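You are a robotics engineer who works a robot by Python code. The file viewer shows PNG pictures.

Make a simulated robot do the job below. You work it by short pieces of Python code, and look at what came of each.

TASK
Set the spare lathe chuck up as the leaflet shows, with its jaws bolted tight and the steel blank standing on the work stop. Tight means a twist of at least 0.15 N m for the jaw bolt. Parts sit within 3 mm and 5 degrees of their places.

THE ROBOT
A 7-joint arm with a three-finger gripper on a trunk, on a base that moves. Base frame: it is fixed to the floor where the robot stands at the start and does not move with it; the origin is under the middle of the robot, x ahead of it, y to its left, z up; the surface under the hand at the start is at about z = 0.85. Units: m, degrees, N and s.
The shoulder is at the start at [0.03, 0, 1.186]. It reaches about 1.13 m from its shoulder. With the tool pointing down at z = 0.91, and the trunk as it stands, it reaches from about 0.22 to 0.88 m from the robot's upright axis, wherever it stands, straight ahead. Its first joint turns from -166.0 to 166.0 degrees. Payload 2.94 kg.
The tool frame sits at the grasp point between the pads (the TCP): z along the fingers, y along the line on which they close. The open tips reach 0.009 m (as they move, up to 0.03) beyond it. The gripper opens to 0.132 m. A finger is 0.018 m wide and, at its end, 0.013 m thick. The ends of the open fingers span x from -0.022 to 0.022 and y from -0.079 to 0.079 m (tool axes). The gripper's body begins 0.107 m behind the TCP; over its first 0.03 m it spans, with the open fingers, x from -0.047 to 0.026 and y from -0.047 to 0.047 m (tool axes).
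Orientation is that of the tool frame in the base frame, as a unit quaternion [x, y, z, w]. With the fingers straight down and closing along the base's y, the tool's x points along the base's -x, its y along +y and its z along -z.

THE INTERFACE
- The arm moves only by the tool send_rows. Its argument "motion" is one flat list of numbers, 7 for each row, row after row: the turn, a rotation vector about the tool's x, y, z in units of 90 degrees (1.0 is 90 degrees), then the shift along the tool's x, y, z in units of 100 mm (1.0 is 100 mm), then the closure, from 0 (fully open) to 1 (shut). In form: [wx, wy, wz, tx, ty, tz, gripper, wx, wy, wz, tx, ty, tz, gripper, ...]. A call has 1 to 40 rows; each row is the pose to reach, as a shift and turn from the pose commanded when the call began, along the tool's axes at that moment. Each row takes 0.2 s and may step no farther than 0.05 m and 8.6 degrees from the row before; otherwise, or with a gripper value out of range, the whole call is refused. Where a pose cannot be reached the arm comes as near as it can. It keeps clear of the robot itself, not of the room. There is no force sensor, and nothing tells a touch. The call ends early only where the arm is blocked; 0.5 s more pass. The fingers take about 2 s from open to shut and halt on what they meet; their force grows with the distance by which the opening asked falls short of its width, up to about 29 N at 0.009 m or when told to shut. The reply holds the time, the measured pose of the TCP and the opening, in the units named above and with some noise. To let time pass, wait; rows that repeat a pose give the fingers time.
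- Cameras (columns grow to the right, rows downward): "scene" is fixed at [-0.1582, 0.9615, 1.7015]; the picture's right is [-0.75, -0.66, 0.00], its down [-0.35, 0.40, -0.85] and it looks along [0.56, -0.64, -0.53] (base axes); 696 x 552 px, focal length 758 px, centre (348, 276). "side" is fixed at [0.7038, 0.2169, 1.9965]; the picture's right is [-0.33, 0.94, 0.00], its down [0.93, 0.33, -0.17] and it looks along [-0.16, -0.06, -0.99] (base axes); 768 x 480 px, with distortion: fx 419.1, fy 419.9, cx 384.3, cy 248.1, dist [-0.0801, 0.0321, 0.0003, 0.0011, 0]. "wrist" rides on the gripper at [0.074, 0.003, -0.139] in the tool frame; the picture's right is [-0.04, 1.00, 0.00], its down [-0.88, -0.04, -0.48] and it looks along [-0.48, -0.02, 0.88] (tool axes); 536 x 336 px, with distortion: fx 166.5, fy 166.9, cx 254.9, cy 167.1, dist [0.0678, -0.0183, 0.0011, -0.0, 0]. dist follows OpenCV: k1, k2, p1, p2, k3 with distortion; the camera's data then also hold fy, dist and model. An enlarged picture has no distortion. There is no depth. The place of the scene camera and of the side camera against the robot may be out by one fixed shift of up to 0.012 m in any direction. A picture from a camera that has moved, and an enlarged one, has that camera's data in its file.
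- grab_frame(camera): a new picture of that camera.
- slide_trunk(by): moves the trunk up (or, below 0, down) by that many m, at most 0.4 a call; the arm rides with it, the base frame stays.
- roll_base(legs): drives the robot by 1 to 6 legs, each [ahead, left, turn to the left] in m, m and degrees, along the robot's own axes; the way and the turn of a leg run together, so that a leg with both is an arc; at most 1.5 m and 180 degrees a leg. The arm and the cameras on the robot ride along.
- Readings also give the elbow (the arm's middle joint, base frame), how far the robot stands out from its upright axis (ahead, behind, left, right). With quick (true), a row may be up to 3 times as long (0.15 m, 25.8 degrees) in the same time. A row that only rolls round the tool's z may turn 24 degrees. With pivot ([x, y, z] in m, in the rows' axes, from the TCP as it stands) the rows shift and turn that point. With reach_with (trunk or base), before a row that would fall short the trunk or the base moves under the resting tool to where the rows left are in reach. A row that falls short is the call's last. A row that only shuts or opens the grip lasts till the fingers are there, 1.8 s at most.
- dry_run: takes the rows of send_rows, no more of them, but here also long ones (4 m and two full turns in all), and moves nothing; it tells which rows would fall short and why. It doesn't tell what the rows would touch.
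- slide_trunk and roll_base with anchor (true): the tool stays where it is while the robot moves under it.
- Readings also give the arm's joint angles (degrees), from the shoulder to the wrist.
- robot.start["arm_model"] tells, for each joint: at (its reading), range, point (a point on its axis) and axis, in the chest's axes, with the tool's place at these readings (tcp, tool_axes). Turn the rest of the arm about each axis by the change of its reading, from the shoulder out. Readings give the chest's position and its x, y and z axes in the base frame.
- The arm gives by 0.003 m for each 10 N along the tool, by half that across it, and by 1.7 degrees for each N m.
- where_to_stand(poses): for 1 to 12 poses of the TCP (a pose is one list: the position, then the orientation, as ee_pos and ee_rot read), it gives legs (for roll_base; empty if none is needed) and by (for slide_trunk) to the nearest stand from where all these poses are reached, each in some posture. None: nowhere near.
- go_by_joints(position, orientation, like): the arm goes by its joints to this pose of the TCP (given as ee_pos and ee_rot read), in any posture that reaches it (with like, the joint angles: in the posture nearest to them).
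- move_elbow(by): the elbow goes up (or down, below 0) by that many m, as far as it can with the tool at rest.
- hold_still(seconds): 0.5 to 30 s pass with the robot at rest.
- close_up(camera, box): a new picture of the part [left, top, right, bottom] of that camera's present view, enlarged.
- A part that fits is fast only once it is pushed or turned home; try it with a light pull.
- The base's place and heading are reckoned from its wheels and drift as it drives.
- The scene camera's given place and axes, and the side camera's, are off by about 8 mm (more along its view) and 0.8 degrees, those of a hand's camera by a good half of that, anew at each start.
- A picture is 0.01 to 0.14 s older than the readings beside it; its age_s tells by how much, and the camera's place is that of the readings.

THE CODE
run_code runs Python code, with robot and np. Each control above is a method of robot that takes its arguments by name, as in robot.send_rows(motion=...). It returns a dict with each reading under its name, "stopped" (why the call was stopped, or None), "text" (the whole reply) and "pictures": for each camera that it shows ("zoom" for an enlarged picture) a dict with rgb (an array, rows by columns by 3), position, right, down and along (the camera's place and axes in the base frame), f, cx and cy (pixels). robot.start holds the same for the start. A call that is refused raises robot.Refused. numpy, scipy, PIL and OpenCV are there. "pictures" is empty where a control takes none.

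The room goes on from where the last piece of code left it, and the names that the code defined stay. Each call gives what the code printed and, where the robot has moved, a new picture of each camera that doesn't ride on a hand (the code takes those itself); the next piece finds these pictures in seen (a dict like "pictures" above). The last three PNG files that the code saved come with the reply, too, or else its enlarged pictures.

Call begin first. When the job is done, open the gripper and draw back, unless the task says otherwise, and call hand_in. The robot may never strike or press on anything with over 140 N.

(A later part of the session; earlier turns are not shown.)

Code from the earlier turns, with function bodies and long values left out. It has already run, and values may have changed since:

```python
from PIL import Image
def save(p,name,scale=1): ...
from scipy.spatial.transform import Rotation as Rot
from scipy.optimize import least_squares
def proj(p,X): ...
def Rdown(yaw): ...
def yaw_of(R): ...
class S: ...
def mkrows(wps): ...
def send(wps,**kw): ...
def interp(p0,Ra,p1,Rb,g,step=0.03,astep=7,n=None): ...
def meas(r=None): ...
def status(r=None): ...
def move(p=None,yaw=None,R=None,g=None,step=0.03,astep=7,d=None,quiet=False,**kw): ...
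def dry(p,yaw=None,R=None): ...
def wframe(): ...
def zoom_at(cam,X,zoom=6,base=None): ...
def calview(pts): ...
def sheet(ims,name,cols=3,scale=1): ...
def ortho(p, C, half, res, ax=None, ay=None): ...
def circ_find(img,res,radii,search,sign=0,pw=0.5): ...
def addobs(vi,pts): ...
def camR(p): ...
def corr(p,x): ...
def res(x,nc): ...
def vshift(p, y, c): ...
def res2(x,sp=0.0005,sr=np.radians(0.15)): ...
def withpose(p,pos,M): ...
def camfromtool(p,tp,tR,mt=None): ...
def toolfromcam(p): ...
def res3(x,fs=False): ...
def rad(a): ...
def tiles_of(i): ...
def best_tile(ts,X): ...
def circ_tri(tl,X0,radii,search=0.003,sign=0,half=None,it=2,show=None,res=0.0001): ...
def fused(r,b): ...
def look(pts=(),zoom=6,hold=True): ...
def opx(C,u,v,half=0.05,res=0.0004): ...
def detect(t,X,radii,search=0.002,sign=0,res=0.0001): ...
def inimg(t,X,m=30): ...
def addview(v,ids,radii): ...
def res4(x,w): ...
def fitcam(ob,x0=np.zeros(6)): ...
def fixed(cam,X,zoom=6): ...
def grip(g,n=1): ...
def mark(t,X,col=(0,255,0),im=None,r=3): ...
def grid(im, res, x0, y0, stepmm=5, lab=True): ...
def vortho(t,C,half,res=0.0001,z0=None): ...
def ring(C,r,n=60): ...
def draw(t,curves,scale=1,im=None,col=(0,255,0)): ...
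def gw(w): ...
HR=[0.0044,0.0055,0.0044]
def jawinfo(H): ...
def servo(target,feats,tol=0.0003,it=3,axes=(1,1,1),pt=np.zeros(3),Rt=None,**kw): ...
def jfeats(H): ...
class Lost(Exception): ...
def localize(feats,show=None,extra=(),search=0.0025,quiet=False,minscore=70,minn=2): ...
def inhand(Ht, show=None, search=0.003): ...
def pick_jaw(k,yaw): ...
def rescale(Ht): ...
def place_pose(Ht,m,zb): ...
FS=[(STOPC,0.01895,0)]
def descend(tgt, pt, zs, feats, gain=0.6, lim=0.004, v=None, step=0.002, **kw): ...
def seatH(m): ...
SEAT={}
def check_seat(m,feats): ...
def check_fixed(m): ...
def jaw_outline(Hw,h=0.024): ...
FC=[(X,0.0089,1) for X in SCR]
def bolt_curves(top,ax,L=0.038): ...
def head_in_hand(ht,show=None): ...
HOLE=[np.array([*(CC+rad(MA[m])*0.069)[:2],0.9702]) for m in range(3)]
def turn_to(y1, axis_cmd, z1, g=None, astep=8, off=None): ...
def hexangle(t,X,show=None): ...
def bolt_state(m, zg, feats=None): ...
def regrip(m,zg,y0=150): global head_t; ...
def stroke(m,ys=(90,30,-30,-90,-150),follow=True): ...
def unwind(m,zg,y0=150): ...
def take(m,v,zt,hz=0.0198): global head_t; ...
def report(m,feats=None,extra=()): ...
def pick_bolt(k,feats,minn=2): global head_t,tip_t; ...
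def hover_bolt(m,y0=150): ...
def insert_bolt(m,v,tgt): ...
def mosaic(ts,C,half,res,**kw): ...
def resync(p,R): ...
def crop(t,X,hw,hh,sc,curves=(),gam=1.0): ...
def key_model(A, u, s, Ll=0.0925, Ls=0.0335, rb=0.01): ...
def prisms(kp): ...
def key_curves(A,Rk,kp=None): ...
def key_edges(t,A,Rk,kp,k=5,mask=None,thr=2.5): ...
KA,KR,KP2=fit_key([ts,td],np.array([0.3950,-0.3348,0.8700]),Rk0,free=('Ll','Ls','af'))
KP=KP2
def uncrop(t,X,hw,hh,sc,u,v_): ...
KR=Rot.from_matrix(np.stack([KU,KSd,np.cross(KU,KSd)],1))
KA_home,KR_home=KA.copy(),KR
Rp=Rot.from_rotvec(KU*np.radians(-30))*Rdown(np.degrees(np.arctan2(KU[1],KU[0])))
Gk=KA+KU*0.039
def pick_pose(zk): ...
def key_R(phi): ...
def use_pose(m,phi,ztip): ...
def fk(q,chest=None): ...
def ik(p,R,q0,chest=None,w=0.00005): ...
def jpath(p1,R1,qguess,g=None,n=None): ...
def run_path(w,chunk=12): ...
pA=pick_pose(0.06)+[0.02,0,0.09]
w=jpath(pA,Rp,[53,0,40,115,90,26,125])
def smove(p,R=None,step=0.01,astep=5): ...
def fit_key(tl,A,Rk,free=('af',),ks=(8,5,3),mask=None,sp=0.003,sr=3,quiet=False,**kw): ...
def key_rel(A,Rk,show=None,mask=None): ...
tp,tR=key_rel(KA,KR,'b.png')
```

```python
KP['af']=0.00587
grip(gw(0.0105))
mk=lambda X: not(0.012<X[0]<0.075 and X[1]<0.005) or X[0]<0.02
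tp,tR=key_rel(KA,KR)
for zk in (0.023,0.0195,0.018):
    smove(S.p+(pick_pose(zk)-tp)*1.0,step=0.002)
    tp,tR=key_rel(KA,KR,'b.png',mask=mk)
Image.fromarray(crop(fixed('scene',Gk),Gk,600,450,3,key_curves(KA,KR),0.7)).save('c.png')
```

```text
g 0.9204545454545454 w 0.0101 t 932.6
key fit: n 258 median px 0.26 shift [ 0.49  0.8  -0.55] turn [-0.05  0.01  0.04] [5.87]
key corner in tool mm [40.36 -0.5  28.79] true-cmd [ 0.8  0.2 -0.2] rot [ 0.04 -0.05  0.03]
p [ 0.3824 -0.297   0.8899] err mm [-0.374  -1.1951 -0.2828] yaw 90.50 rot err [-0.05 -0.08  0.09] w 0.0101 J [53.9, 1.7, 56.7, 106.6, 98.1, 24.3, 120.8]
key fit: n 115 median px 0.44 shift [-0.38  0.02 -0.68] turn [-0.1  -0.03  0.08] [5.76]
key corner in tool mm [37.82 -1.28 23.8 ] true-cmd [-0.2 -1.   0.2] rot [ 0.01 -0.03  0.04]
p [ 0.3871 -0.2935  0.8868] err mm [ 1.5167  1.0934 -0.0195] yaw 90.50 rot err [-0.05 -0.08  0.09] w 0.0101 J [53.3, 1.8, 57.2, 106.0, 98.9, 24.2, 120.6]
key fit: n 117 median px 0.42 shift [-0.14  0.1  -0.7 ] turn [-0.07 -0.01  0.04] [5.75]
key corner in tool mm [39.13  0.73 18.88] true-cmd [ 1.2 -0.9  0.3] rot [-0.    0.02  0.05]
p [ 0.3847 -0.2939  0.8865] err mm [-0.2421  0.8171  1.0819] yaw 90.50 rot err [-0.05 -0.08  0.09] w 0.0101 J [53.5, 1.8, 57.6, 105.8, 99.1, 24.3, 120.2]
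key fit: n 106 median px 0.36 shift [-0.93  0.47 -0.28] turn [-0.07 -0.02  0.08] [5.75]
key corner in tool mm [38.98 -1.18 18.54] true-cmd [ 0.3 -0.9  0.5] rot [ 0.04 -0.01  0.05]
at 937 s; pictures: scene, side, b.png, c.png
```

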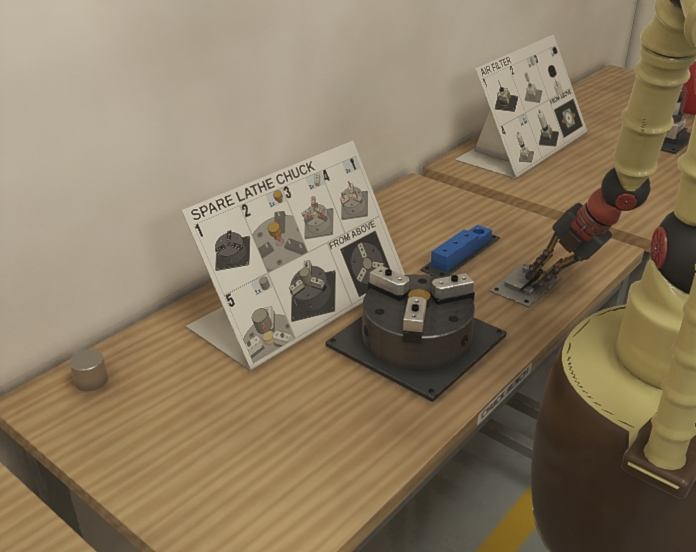

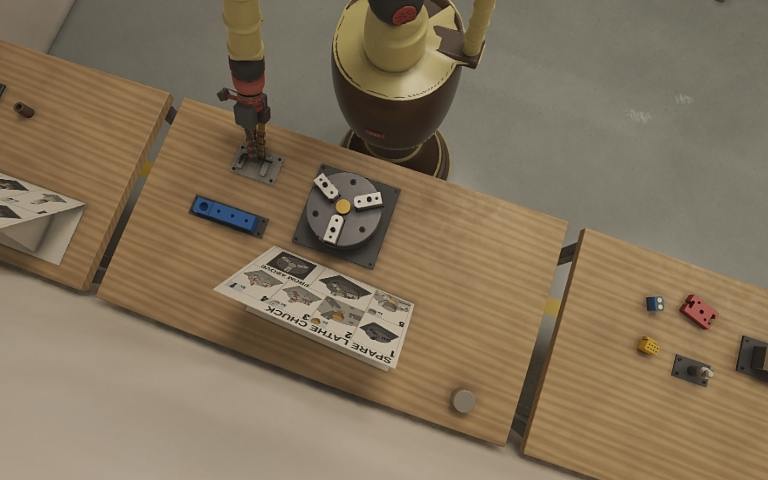

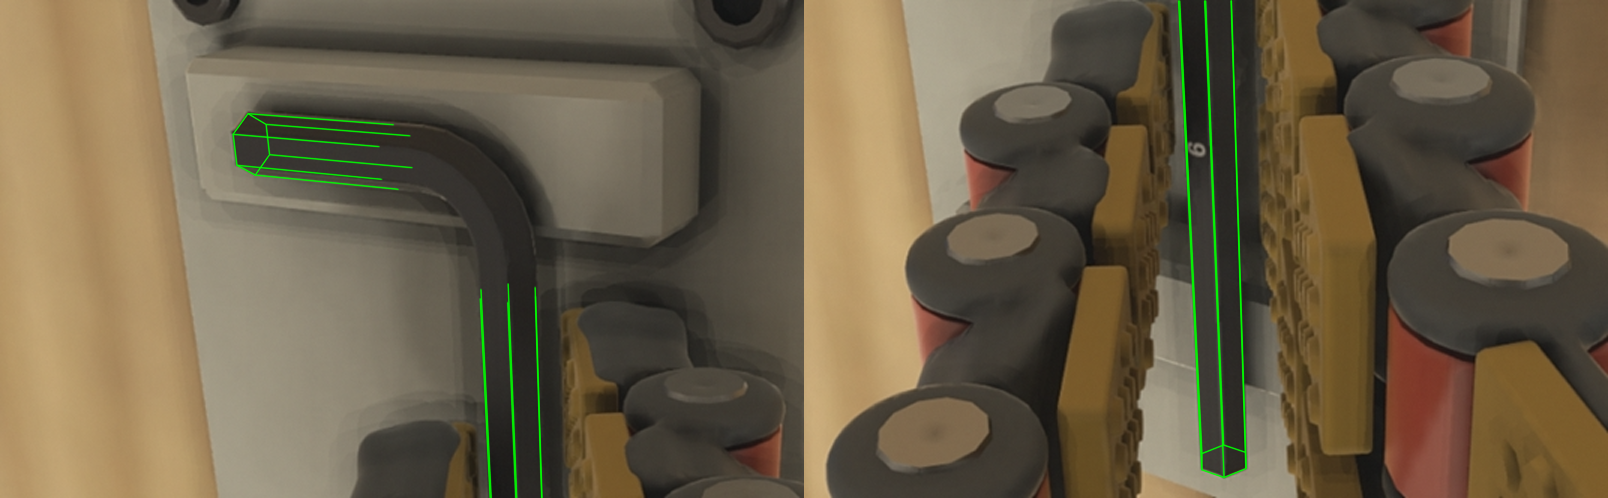

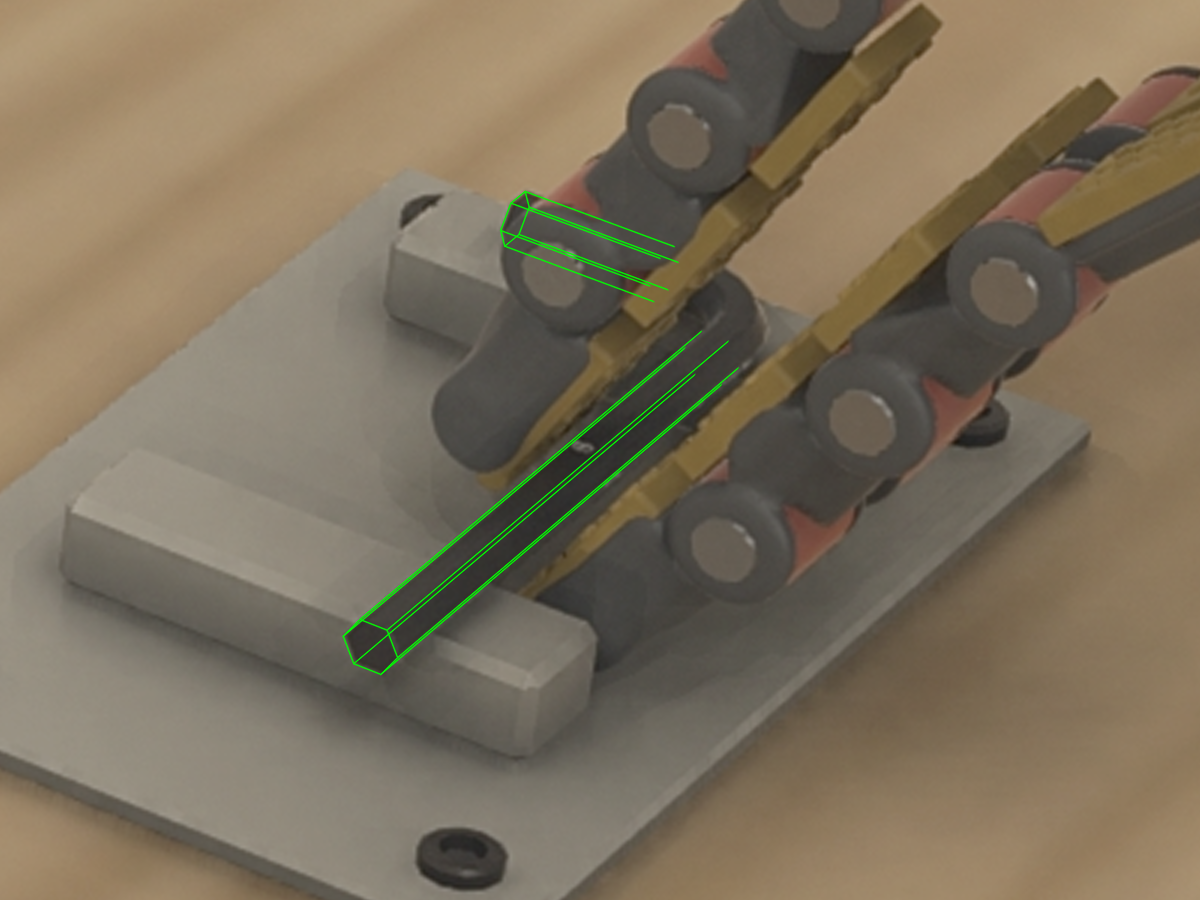

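```python
smove(S.p+(pick_pose(0.0168)-tp)*0.9,step=0.002)
tp,tR=key_rel(KA,KR,mask=mk)
kA_t=tR.inv().apply(KA-tp); kR_t=tR.inv()*KR
P_pick_cmd=(S.p.copy(),S.R); P_pick_true=(tp,tR)
grip(1.0,2)
def key_in_hand(show=None,cams=('scene','side'),feats=None,sp=0.0015,sr=3,extra=()):
    global kA_t,kR_t
    pts=[S.p+S.R.apply(kA_t+kR_t.apply(q)) for q in ([0.006,0.018,0],[0.06,0,0])]
    v=localize(feats,extra=pts+list(extra),quiet=True) if feats else look(pts+list(extra)); tp,tR=v['T']; n=len(extra)
    tl=v['tiles'][len(v['tiles'])-n-2:len(v['tiles'])-n]
    fx=[fixed(c,pts[0]) for c in cams]
    A,Rk,kp=fit_key(tl+fx,tp+tR.apply(kA_t),tR*kR_t,ks=(10,5,3),sp=sp,sr=sr,mask=lambda X: X[1]>0.005 or X[0]<0.017 or X[0]>0.063)
    kA_t=tR.inv().apply(A-tp); kR_t=tR.inv()*Rk
    print('in hand: corner',(kA_t*1000).round(2),'tip',((kA_t+kR_t.apply([0,KP['Ls'],0]))*1000).round(2),'turn from nominal',(kR_t*kR_nom.inv()).as_rotvec(degrees=True).round(2),'w',S.last['grip_width'])
    if show:
        cv=key_curves(A,Rk,kp); sheet([draw(t,cv,1.5) for t in tl]+[crop(t,A+Rk.apply([0.02,0.015,0]),402,249,2 if c=='scene' else 3,cv,0.7) for t,c in zip(fx,cams)],show,cols=2)
    return v
kR_nom=Rp.inv()*KR_home
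smove(S.p+[0,0,0.012],step=0.003)
v=key_in_hand('a.png',cams=())
smove(S.p+[0.02,0,0.11],step=0.012)
v=key_in_hand('b.png',cams=())
```

```text
p [ 0.3854 -0.2959  0.885 ] err mm [-0.8494 -1.2275  0.6774] yaw 90.50 rot err [-0.05 -0.08  0.09] w 0.0101 J [53.4, 2.0, 57.5, 105.6, 99.1, 24.2, 120.3]
key fit: n 91 median px 0.31 shift [-0.88  0.1  -0.63] turn [-0.07 -0.02  0.06] [5.78]
key corner in tool mm [38.04 -0.65 17.88] true-cmd [-0.2 -1.9  1.2] rot [ 0.01 -0.01  0.03]
g 1.0 w 0.0064 t 939.2
p [ 0.3872 -0.2949  0.8969] err mm [ 0.9506 -0.2275  0.5774] yaw 90.42 rot err [0.05 0.18 0.03] w 0.0064 J [53.2, 1.6, 55.2, 107.5, 97.4, 24.0, 122.3]
key fit: n 148 median px 0.25 shift [-0.51 -0.    0.31] turn [-0.27 -0.26 -0.08] [5.78]
in hand: corner [38.04 -0.37 17.35] tip [ 38.1  -28.41  33.38] turn from nominal [ 0.25  0.3  -0.05] w 0.0064
p [ 0.4059 -0.2943  1.0059] err mm [-0.3494  0.3725 -0.4226] yaw 90.42 rot err [0.05 0.18 0.03] w 0.0064 J [50.8, 2.2, 30.6, 121.7, 77.0, 23.7, 147.1]
key fit: n 135 median px 0.22 shift [ 0.2   0.05 -0.37] turn [ 0.16 -0.1   0.08] [5.82]
in hand: corner [37.99 -0.36 17.77] tip [ 38.01 -28.43  33.75] turn from nominal [ 0.35  0.12 -0.04] w 0.0064
at 944 s; pictures: scene, side, a.png, b.png
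```

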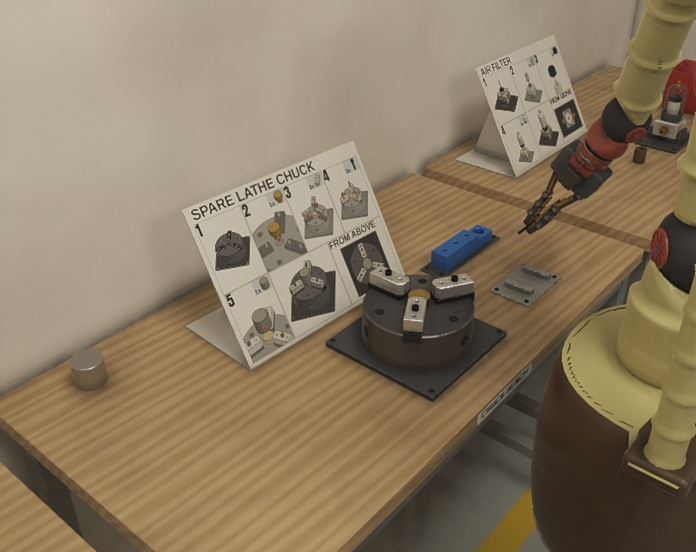

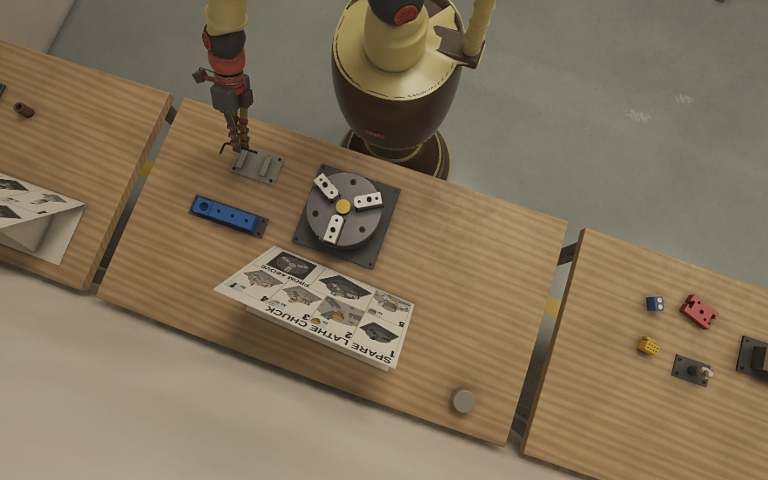

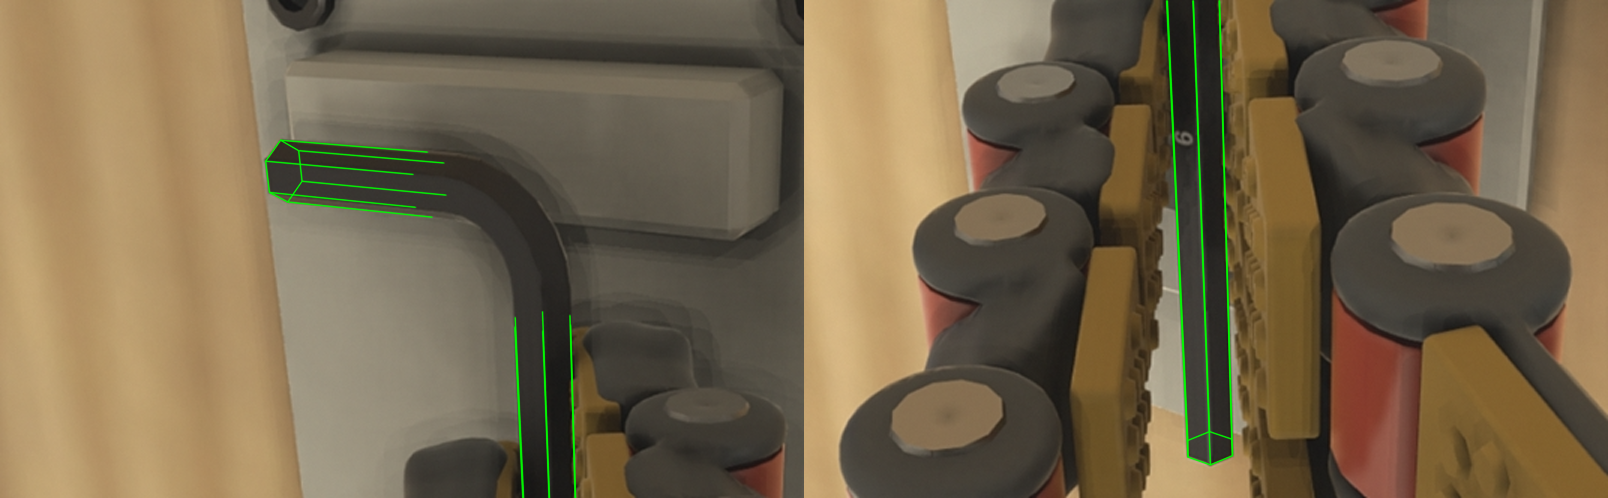

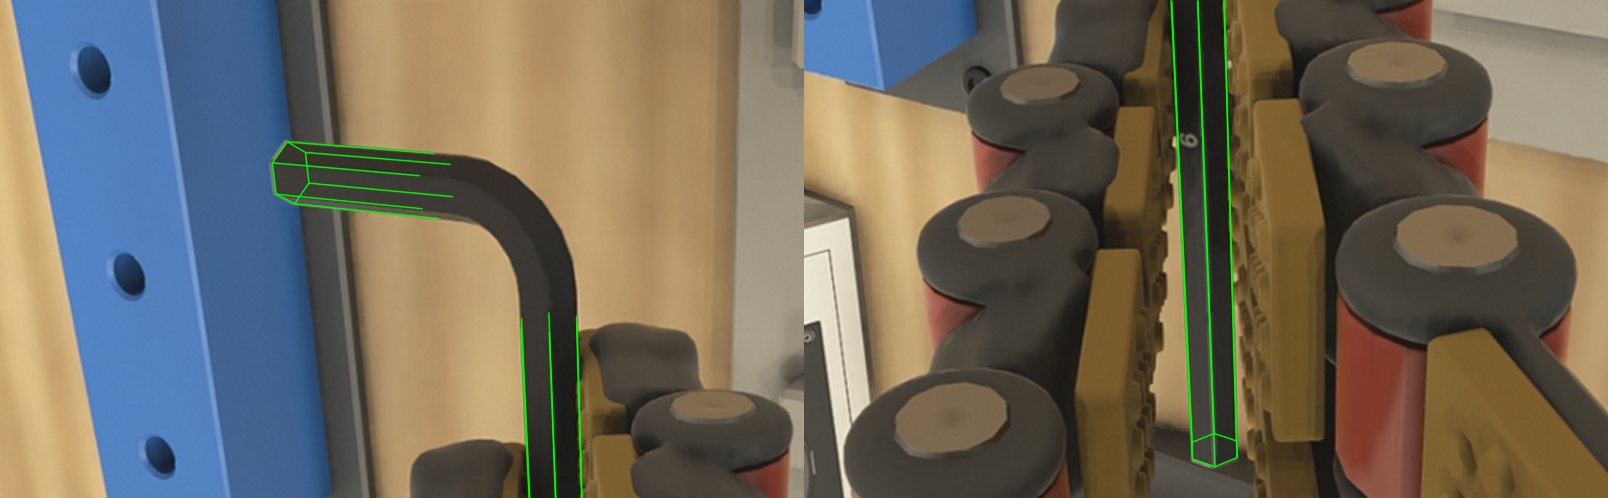

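```python
for m_ in range(3):
    H=seatH(m_); tl=[fixed('scene',H[1]),fixed('side',H[1])]
    for j in (0,2):
        X,e,rr=circ_tri(tl,H[j],[HR[j]],search=0.0015); print(m_,j,((X-H[j])*1000).round(2),e.round(2)); SEAT[m_][j]=X
    X0=np.array([*HOLE[m_][:2],0.9777]); X,e,rr=circ_tri(tl,X0,[0.0063,0.0064],search=0.0015); print('bolt',((X-X0)*1000).round(2),e.round(2))
ZB=0.9777
FALL=FS+FC+[(SEAT[m_][j],HR[j],0) for m_ in range(3) for j in (0,2)]
FB2=[(np.array([*HOLE[m_][:2],ZB]),0.0064,0) for m_ in range(3)]
P_lift=(S.p.copy(),S.R,list(S.last['joint angles']))
p,R=use_pose(2,-16,1.03)
pm=np.array([0.50,-0.16,1.09])
w=jpath(pm,R,[40,0,30,110,65,80,-75])
run_path(w)
v=key_in_hand('a.png')
```

```text
0 0 [0.41 0.01 0.25] [0.1 0.1]
0 2 [-0.06  0.33  0.22] [0.13 0.13]
bolt [-0.07  0.12  0.  ] [0.2 0.2]
1 0 [0.12 0.2  0.17] [0.03 0.03]
1 2 [0.17 0.24 0.18] [0.07 0.07]
bolt [-0.02  0.19 -0.08] [0.21 0.21]
2 0 [-0.1  -0.19  0.29] [0.03 0.03]
2 2 [-0.15 -0.23  0.36] [0. 0.]
bolt [ 0.   0.2 -0. ] [0. 0.]
joints to [ 43.2  20.5  29.6  93.   51.6  80.8 -57.2] rows 55 lowest tool z-axis -0.49
p [ 0.5007 -0.1604  1.0877] err mm [ 0.7 -0.4 -2.3] yaw -16.24 rot err [ 0.31  0.07 -0.04] w 0.0064 J [43.7, 8.5, 51.7, 77.9, 50.9, 84.4, -53.4]
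key fit: n 247 median px 0.26 shift [-0.74 -0.08  0.12] turn [ 0.13 -0.03  0.05] [5.75]
in hand: corner [38.68 -0.39 17.47] tip [ 38.7  -28.43  33.52] turn from nominal [ 0.22  0.17 -0.06] w 0.0064
at 958 s; pictures: scene, side, a.png
```

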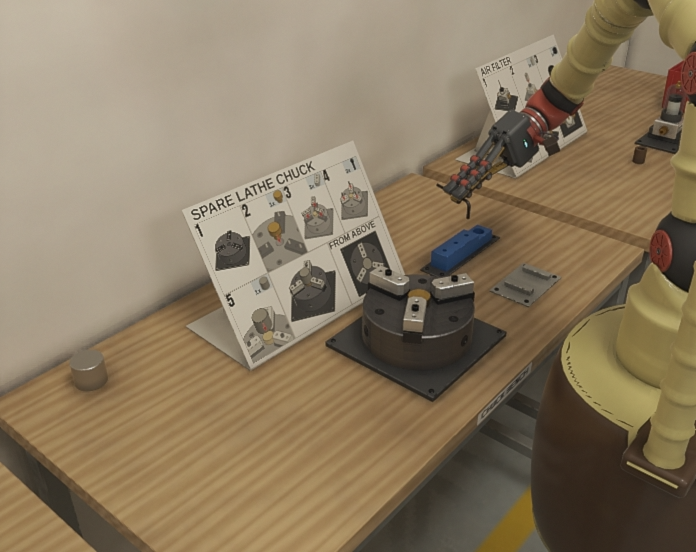

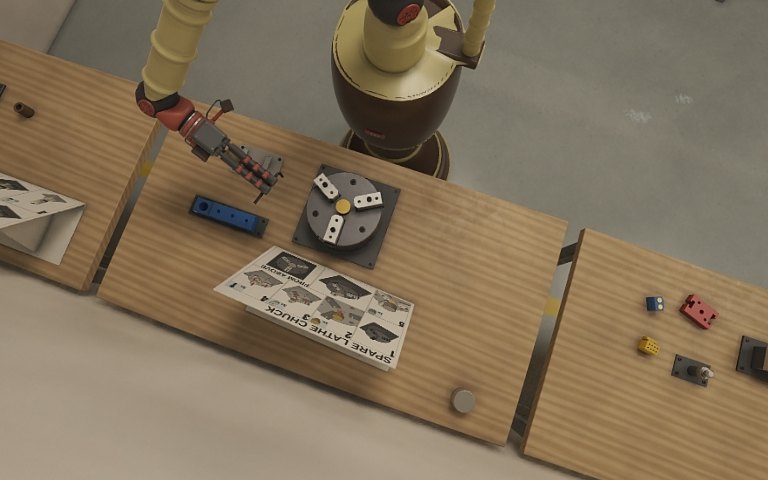

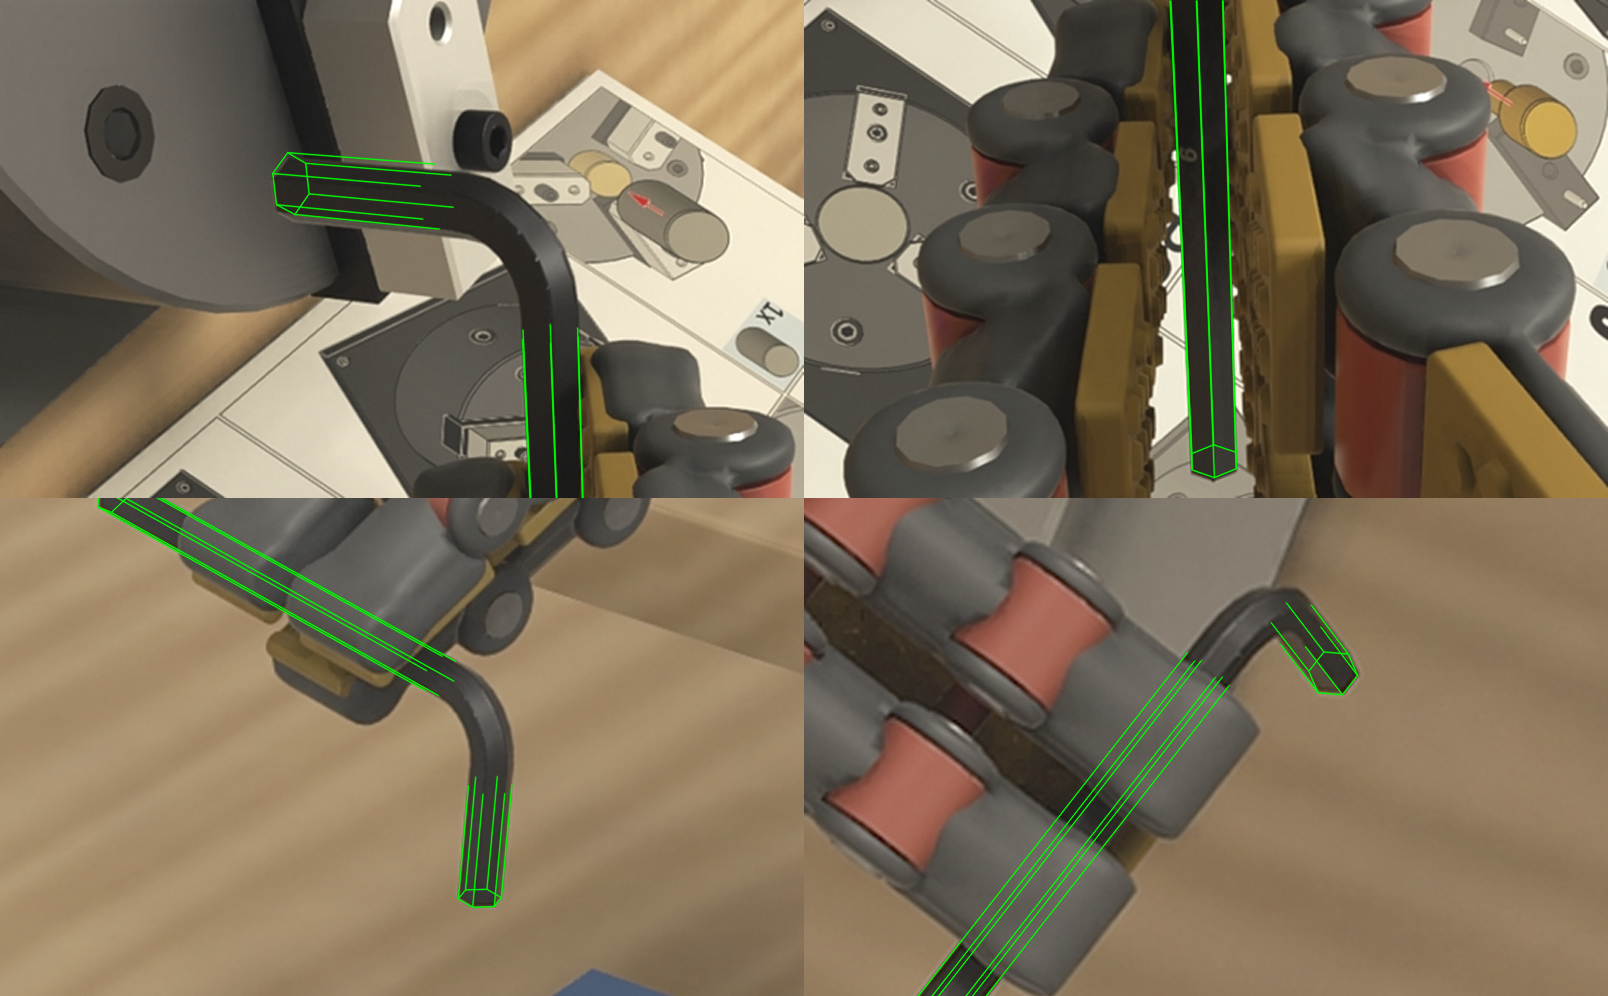

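```python
m=2; HEXA={2:14,0:38,1:5}; phi=-16
BX=[np.array([HOLE[k][0],HOLE[k][1]+0.0001,ZB]) for k in range(3)]
def use_pose(m,phi,ztip):
    Rt=key_R(phi)*kR_t.inv(); tip_t_=kA_t+kR_t.apply([0,KP['Ls'],0])
    return np.array([*BX[m][:2],ztip])-Rt.apply(tip_t_),Rt
def hexring(X,a,af=0.0062): return np.array([X+rad(a+30+60*k)*af/np.sqrt(3) for k in range(7)])
def key_state(m,show=None,refit=True,pr=True):
    F=FALL+[(X,0.0064,0) for X in BX]
    if refit: v=key_in_hand(cams=('scene','side'),feats=F,sp=0.0007,sr=2,extra=[BX[m]])
    else: v=localize(F,extra=[BX[m]],quiet=True)
    tp,tR=v['T']; A=tp+tR.apply(kA_t); Rk=tR*kR_t; tip=A+Rk.apply([0,KP['Ls'],0]); u=Rk.apply([1,0,0]); s=Rk.apply([0,1,0])
    ph=np.degrees(np.arctan2(u[1],u[0])); rot=(tR*S.R.inv()).as_rotvec(degrees=True)
    if pr: print('tip-bolt mm',((tip-BX[m])*1000).round(2),'phi %.2f'%ph,'lean',np.degrees(s[:2]).round(2),'true-cmd',((tp-S.p)*1000).round(1),'rot',rot.round(2),'n',len(v['e']),'res',v['e'].max().round(1))
    if show:
        cv=key_curves(A,Rk)+[ring(BX[m],0.0064),hexring(BX[m],HEXA[m])]
        tl=[(v['tiles'][-1],4),(fixed('scene',BX[m]),5),(fixed('side',BX[m]),7)]
        sheet([crop(t,BX[m]+[0,0,0.003],260,260,sc,c_,0.55) for c_ in ((),cv) for t,sc in tl],show,cols=3)
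    v.update(tip=tip,phi=ph,rot=rot,Rk=Rk); return v
p,R=use_pose(m,phi,ZB+0.04); smove(p,R,step=0.015)
p,R=use_pose(m,phi,ZB+0.006); smove(p,R,step=0.006)
v=key_state(m,'a.png'); save(v['base'],'b.png',2)
```

```text
p [ 0.5701 -0.0132  1.0587] err mm [ 0.2288  1.5848 -0.3411] yaw -15.96 rot err [ 0.13 -0.23  0.1 ] w 0.0064 J [26.7, 7.0, 54.6, 81.2, 63.6, 72.7, -51.8]
p [ 0.57   -0.0139  1.026 ] err mm [0.1288 0.8848 0.9589] yaw -15.96 rot err [ 0.13 -0.23  0.1 ] w 0.0064 J [26.7, 10.0, 56.0, 79.8, 64.5, 71.4, -54.8]
key fit: n 247 median px 0.26 shift [ 0.52 -0.31  0.08] turn [-0.23  0.05 -0.01] [5.76]
in hand: corner [38.1 -0.4 17.3] tip [ 38.1  -28.5   33.23] turn from nominal [ 0.46  0.15 -0.07] w 0.0064
tip-bolt mm [0.69 1.63 7.55] phi -16.01 lean [ 0.08 -0.16] true-cmd [0.1 2.  1.5] rot [ 0.07 -0.13  0.01] n 6 res 1.4
at 962 s; pictures: scene, side, a.png, b.png
```

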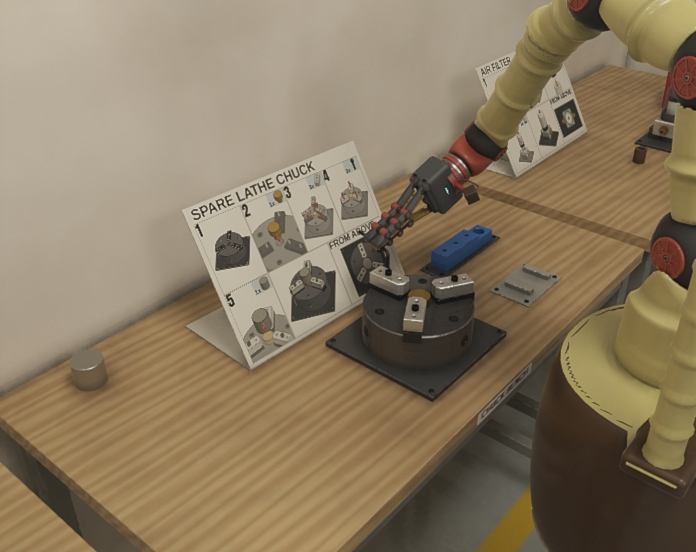

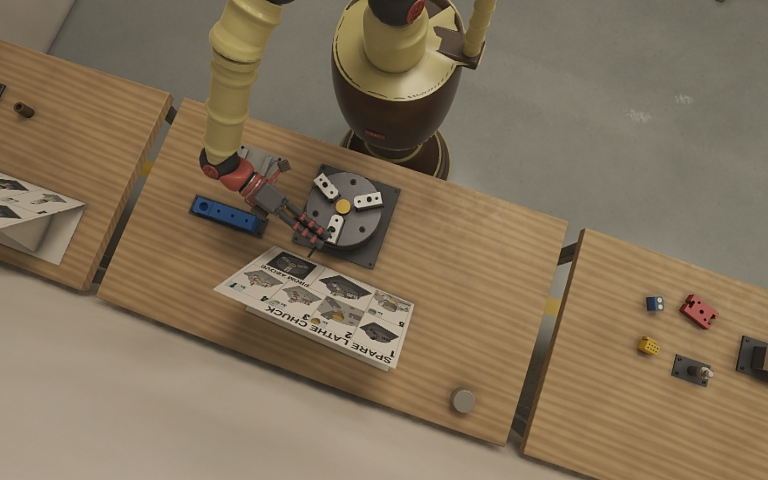

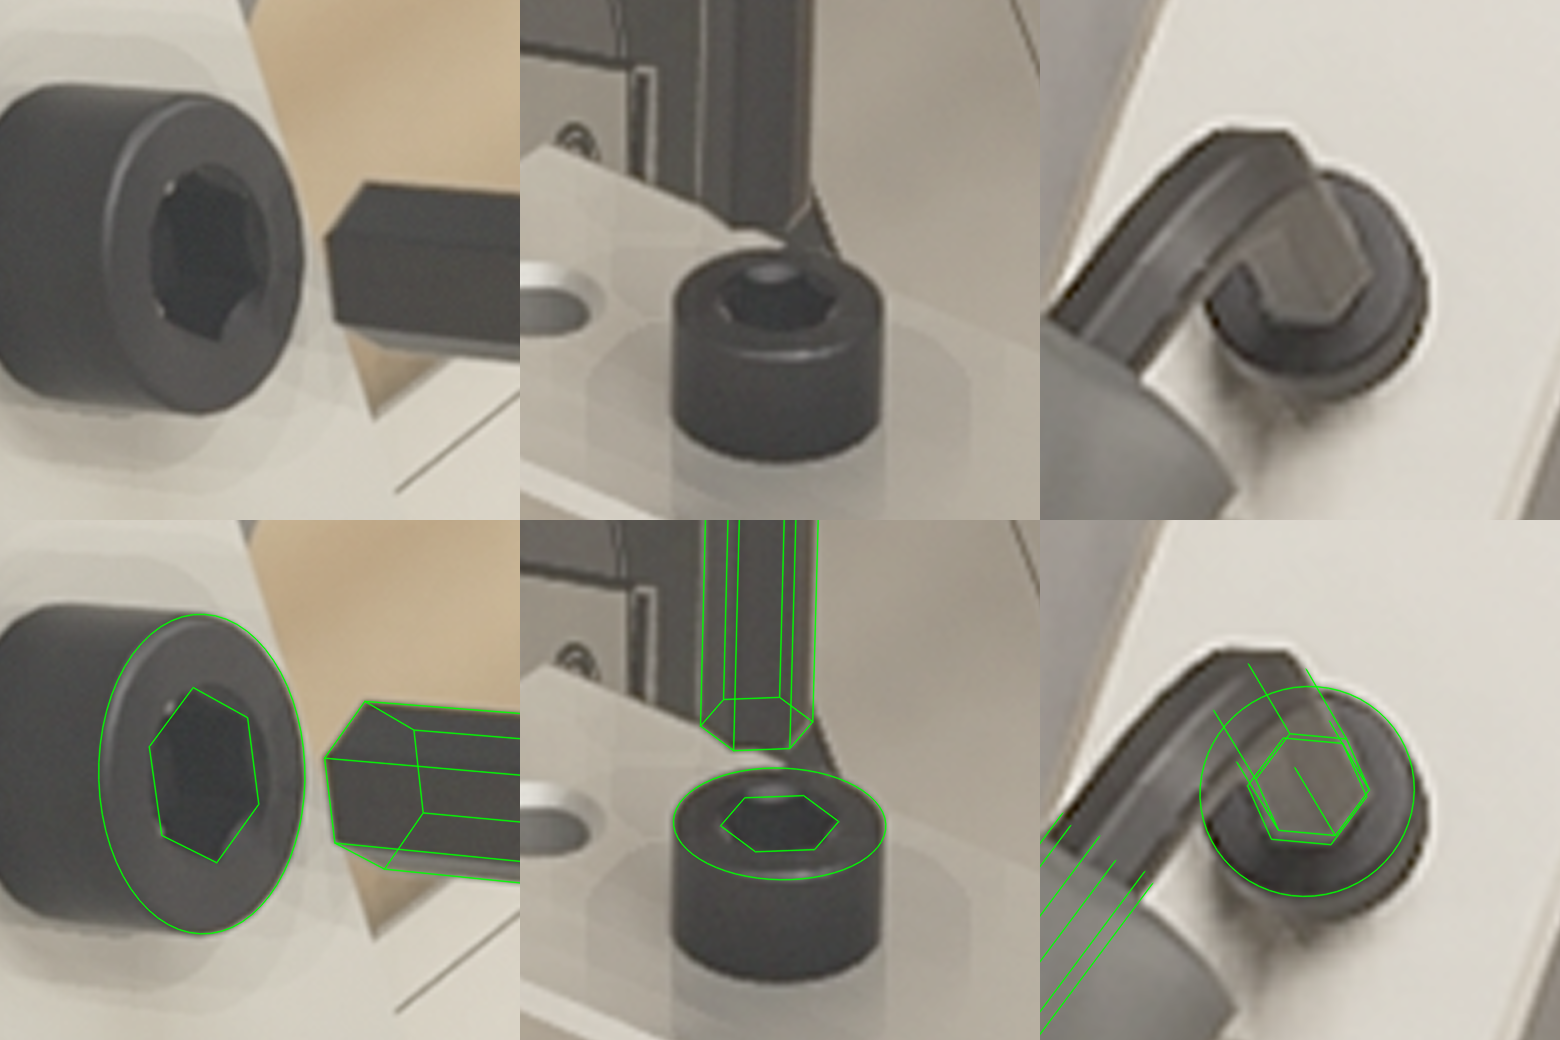

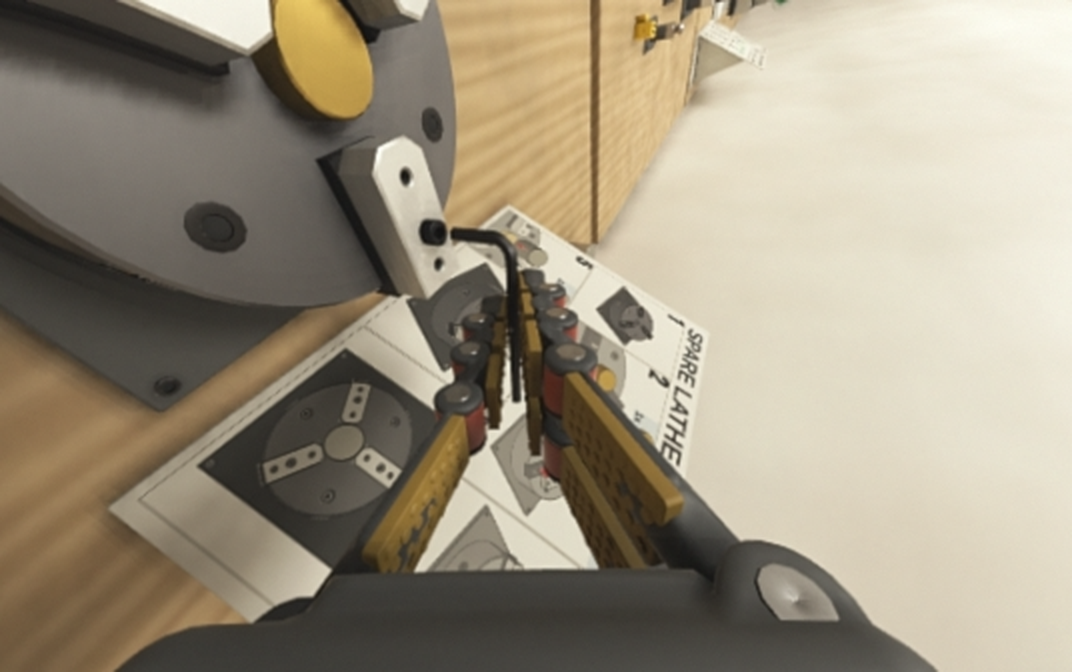

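```python
def key_center(m,v,h=0.001,tol=0.0003,it=6):
    for i in range(it):
        e=BX[m]+[0,0,h]-v['tip']
        if np.linalg.norm(e[:2])<tol and abs(e[2])<0.0008: break
        move(d=e*(1 if i==0 else 0.7),step=0.002,quiet=True); v=key_state(m,refit=False)
    return v
def key_push(m,v,n=4,dz=0.0015):
    z0=v['T'][0][2]-S.p[2]
    for i in range(n):
        e=(BX[m]-v['tip'])*0.6; e[2]=-dz
        move(d=e,step=0.002,quiet=True); v=key_state(m,refit=False)
        if v['T'][0][2]-S.p[2]-z0>0.002: print('held up'); break
    return v
v=key_center(m,v,0.003,0.0006,2); v=key_center(m,v)
v=key_push(m,v)
v=key_state(m,'a.png')
```

```text
tip-bolt mm [ 0.41 -0.62  2.65] phi -15.89 lean [ 0.04 -0.12] true-cmd [0.6 1.4 1.1] rot [ 0.12 -0.09  0.13] n 5 res 1.7
tip-bolt mm [-0.03 -0.37  3.54] phi -15.94 lean [ 0.01 -0.15] true-cmd [0.4 1.3 1.8] rot [ 0.08 -0.06  0.08] n 6 res 3.3
tip-bolt mm [ 0.18 -0.74  1.03] phi -15.97 lean [ 0.07 -0.11] true-cmd [0.6 0.5 1.8] rot [ 0.12 -0.11  0.05] n 6 res 3.3
tip-bolt mm [-0.05  0.06  1.45] phi -15.97 lean [ 0.09 -0.14] true-cmd [0.5 0.8 2.3] rot [ 0.1  -0.14  0.05] n 6 res 2.5
tip-bolt mm [ 0.22 -0.04  0.07] phi -15.94 lean [-0.01 -0.11] true-cmd [0.8 0.7 2.3] rot [ 0.13 -0.03  0.07] n 6 res 2.0
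tip-bolt mm [-0.04  0.13 -2.05] phi -15.94 lean [ 0.03 -0.18] true-cmd [0.6 0.9 1.8] rot [ 0.05 -0.08  0.08] n 6 res 2.7
tip-bolt mm [ 0.06  0.15 -3.79] phi -15.91 lean [-0.05 -0.19] true-cmd [0.8 1.  1.5] rot [0.04 0.   0.11] n 6 res 2.6
tip-bolt mm [-0.05  0.14 -4.41] phi -16.07 lean [0.09 0.  ] true-cmd [0.5 0.9 2.3] rot [ 0.24 -0.14 -0.06] n 6 res 2.5
key fit: n 210 median px 0.28 shift [-0.07 -0.13  0.11] turn [ 0.11 -0.03 -0.02] [5.74]
in hand: corner [38.12 -0.38 17.13] tip [ 38.13 -28.45  33.11] turn from nominal [ 0.34  0.14 -0.06] w 0.0064
tip-bolt mm [-0.1   0.05 -4.29] phi -16.08 lean [0.13 0.1 ] true-cmd [0.5 0.9 2.4] rot [ 0.22 -0.15 -0.05] n 6 res 3.1
at 972 s; pictures: scene, side, a.png
```

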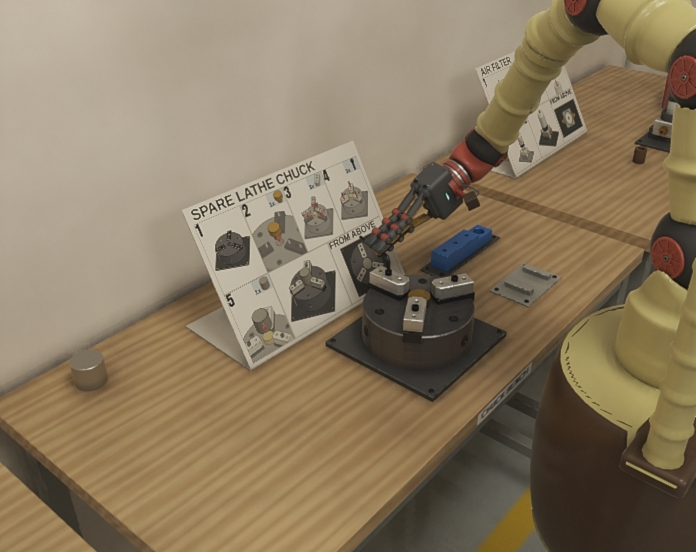

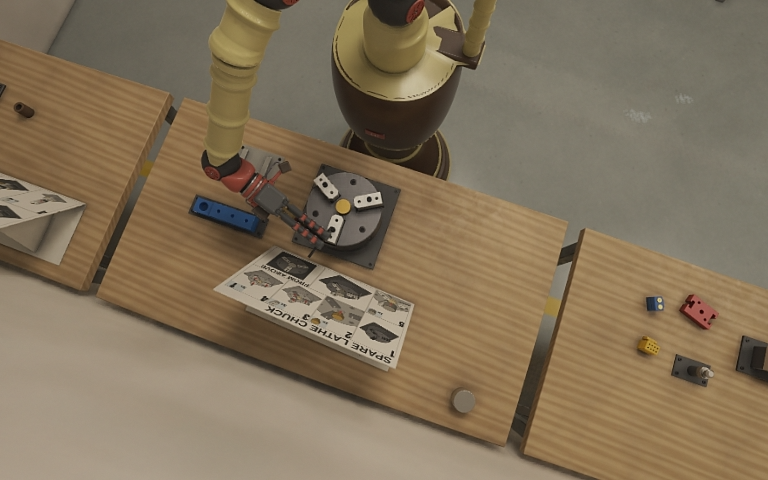

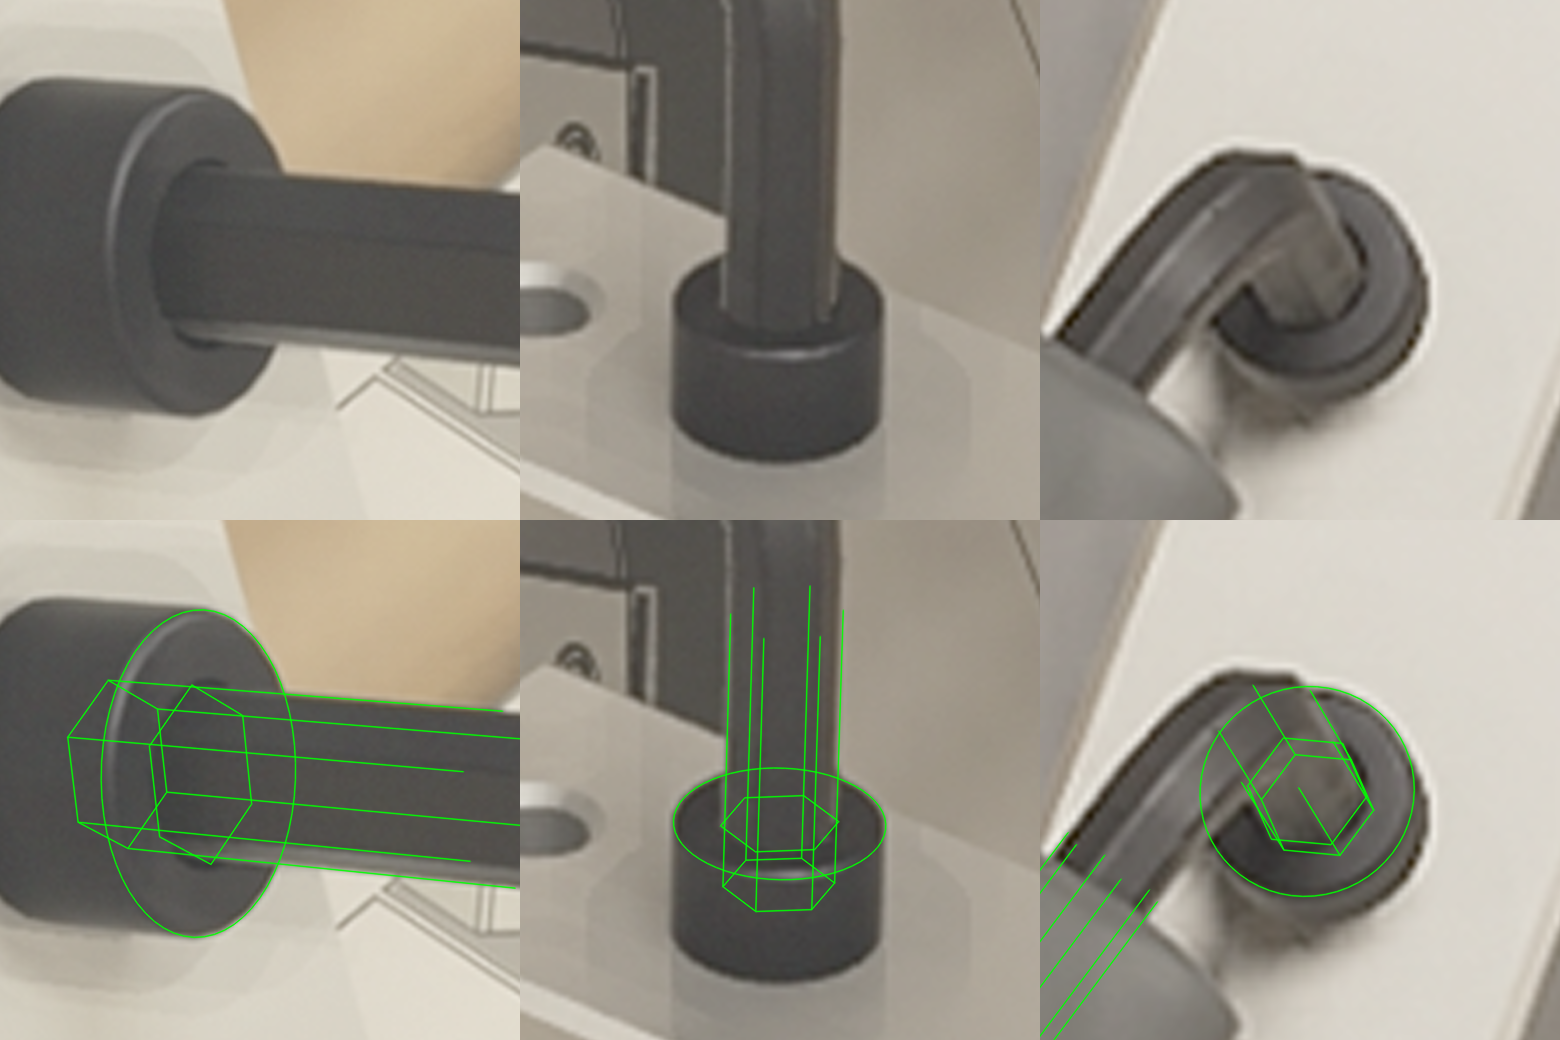

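```python
def key_turn(m,dphi,bias):
    Rz=Rot.from_euler('z',dphi,degrees=True); c=BX[m]-bias
    n=max(1,int(np.ceil(abs(dphi)/1.5))); w=[]
    for i in range(1,n+1):
        Ri=Rot.from_euler('z',dphi*i/n,degrees=True); w.append((c+Ri.apply(S.p-c),Ri*S.R,S.g))
    r=send(w)
    if r['stopped']: raise Lost('stopped')
def tighten(m,v,bias,nmax=8,step=-3,lagmax=0.55,base=0.05):
    k0=kR_t
    for i in range(nmax):
        key_turn(m,step,bias); v=key_state(m)
        slip=np.degrees((kR_t*k0.inv()).magnitude()); F_=-( (v['T'][0]-S.p-bias)); r_=v['T'][0]-BX[m]
        print('   step',i,'lag %.2f'%(v['rot'][2]-base),'slip %.2f'%slip,'tangential give mm %.2f'%(-(np.cross(r_,F_)[2])/np.linalg.norm(r_[:2])*1000))
        if v['rot'][2]-base>lagmax or slip>2.0 or v['tip'][2]>ZB-0.003: break
    return v
bias=np.array([0.0006,0.0009,0.002])
v=tighten(m,v,bias,nmax=6)
v=key_state(m,'a.png')
```

```text
key fit: n 205 median px 0.30 shift [-0.03 -0.09  0.06] turn [-0.15  0.05 -0.01] [5.73]
in hand: corner [38.13 -0.38 17.02] tip [ 38.13 -28.49  32.92] turn from nominal [ 0.5   0.13 -0.06] w 0.0064
tip-bolt mm [ 0.01 -0.09 -4.39] phi -18.94 lean [ 0.01 -0.06] true-cmd [0.8 1.  2.2] rot [ 0.21 -0.08  0.1 ] n 6 res 2.7
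   step 0 lag 0.05 slip 0.16 tangential give mm 0.19
key fit: n 205 median px 0.29 shift [-0.16 -0.54  0.03] turn [ 0.38 -0.05  1.03] [5.75]
in hand: corner [38.07 -0.63 16.51] tip [ 38.13 -28.64  32.6 ] turn from nominal [ 0.12  1.07 -0.49] w 0.0064
tip-bolt mm [ 0.02 -0.04 -4.35] phi -20.66 lean [0.17 0.19] true-cmd [1.  1.6 2.3] rot [ 0.07 -0.2   0.35] n 6 res 2.4
   step 1 lag 0.30 slip 1.05 tangential give mm 0.77
key fit: n 204 median px 0.34 shift [-0.19 -0.45  0.18] turn [ 0.91 -0.07  0.75] [5.68]
in hand: corner [38.05 -0.71 16.  ] tip [ 38.3  -28.48  32.51] turn from nominal [-0.74  1.88 -0.59] w 0.0064
tip-bolt mm [ 0.09  0.3  -4.21] phi -22.83 lean [0.47 1.16] true-cmd [1.1 1.8 2.3] rot [ 0.12 -0.44  0.43] n 6 res 1.2
   step 2 lag 0.38 slip 2.11 tangential give mm 1.03
key fit: n 203 median px 0.30 shift [-0.03 -0.07  0.02] turn [ 0.11 -0.03 -0.01] [5.66]
in hand: corner [38.05 -0.74 15.93] tip [ 38.31 -28.47  32.49] turn from nominal [-0.86  1.88 -0.57] w 0.0064
tip-bolt mm [ 0.09  0.31 -4.21] phi -22.86 lean [0.46 1.27] true-cmd [1.2 1.8 2.3] rot [ 0.12 -0.4   0.41] n 6 res 2.1
at 976 s; pictures: scene, side, a.png
```

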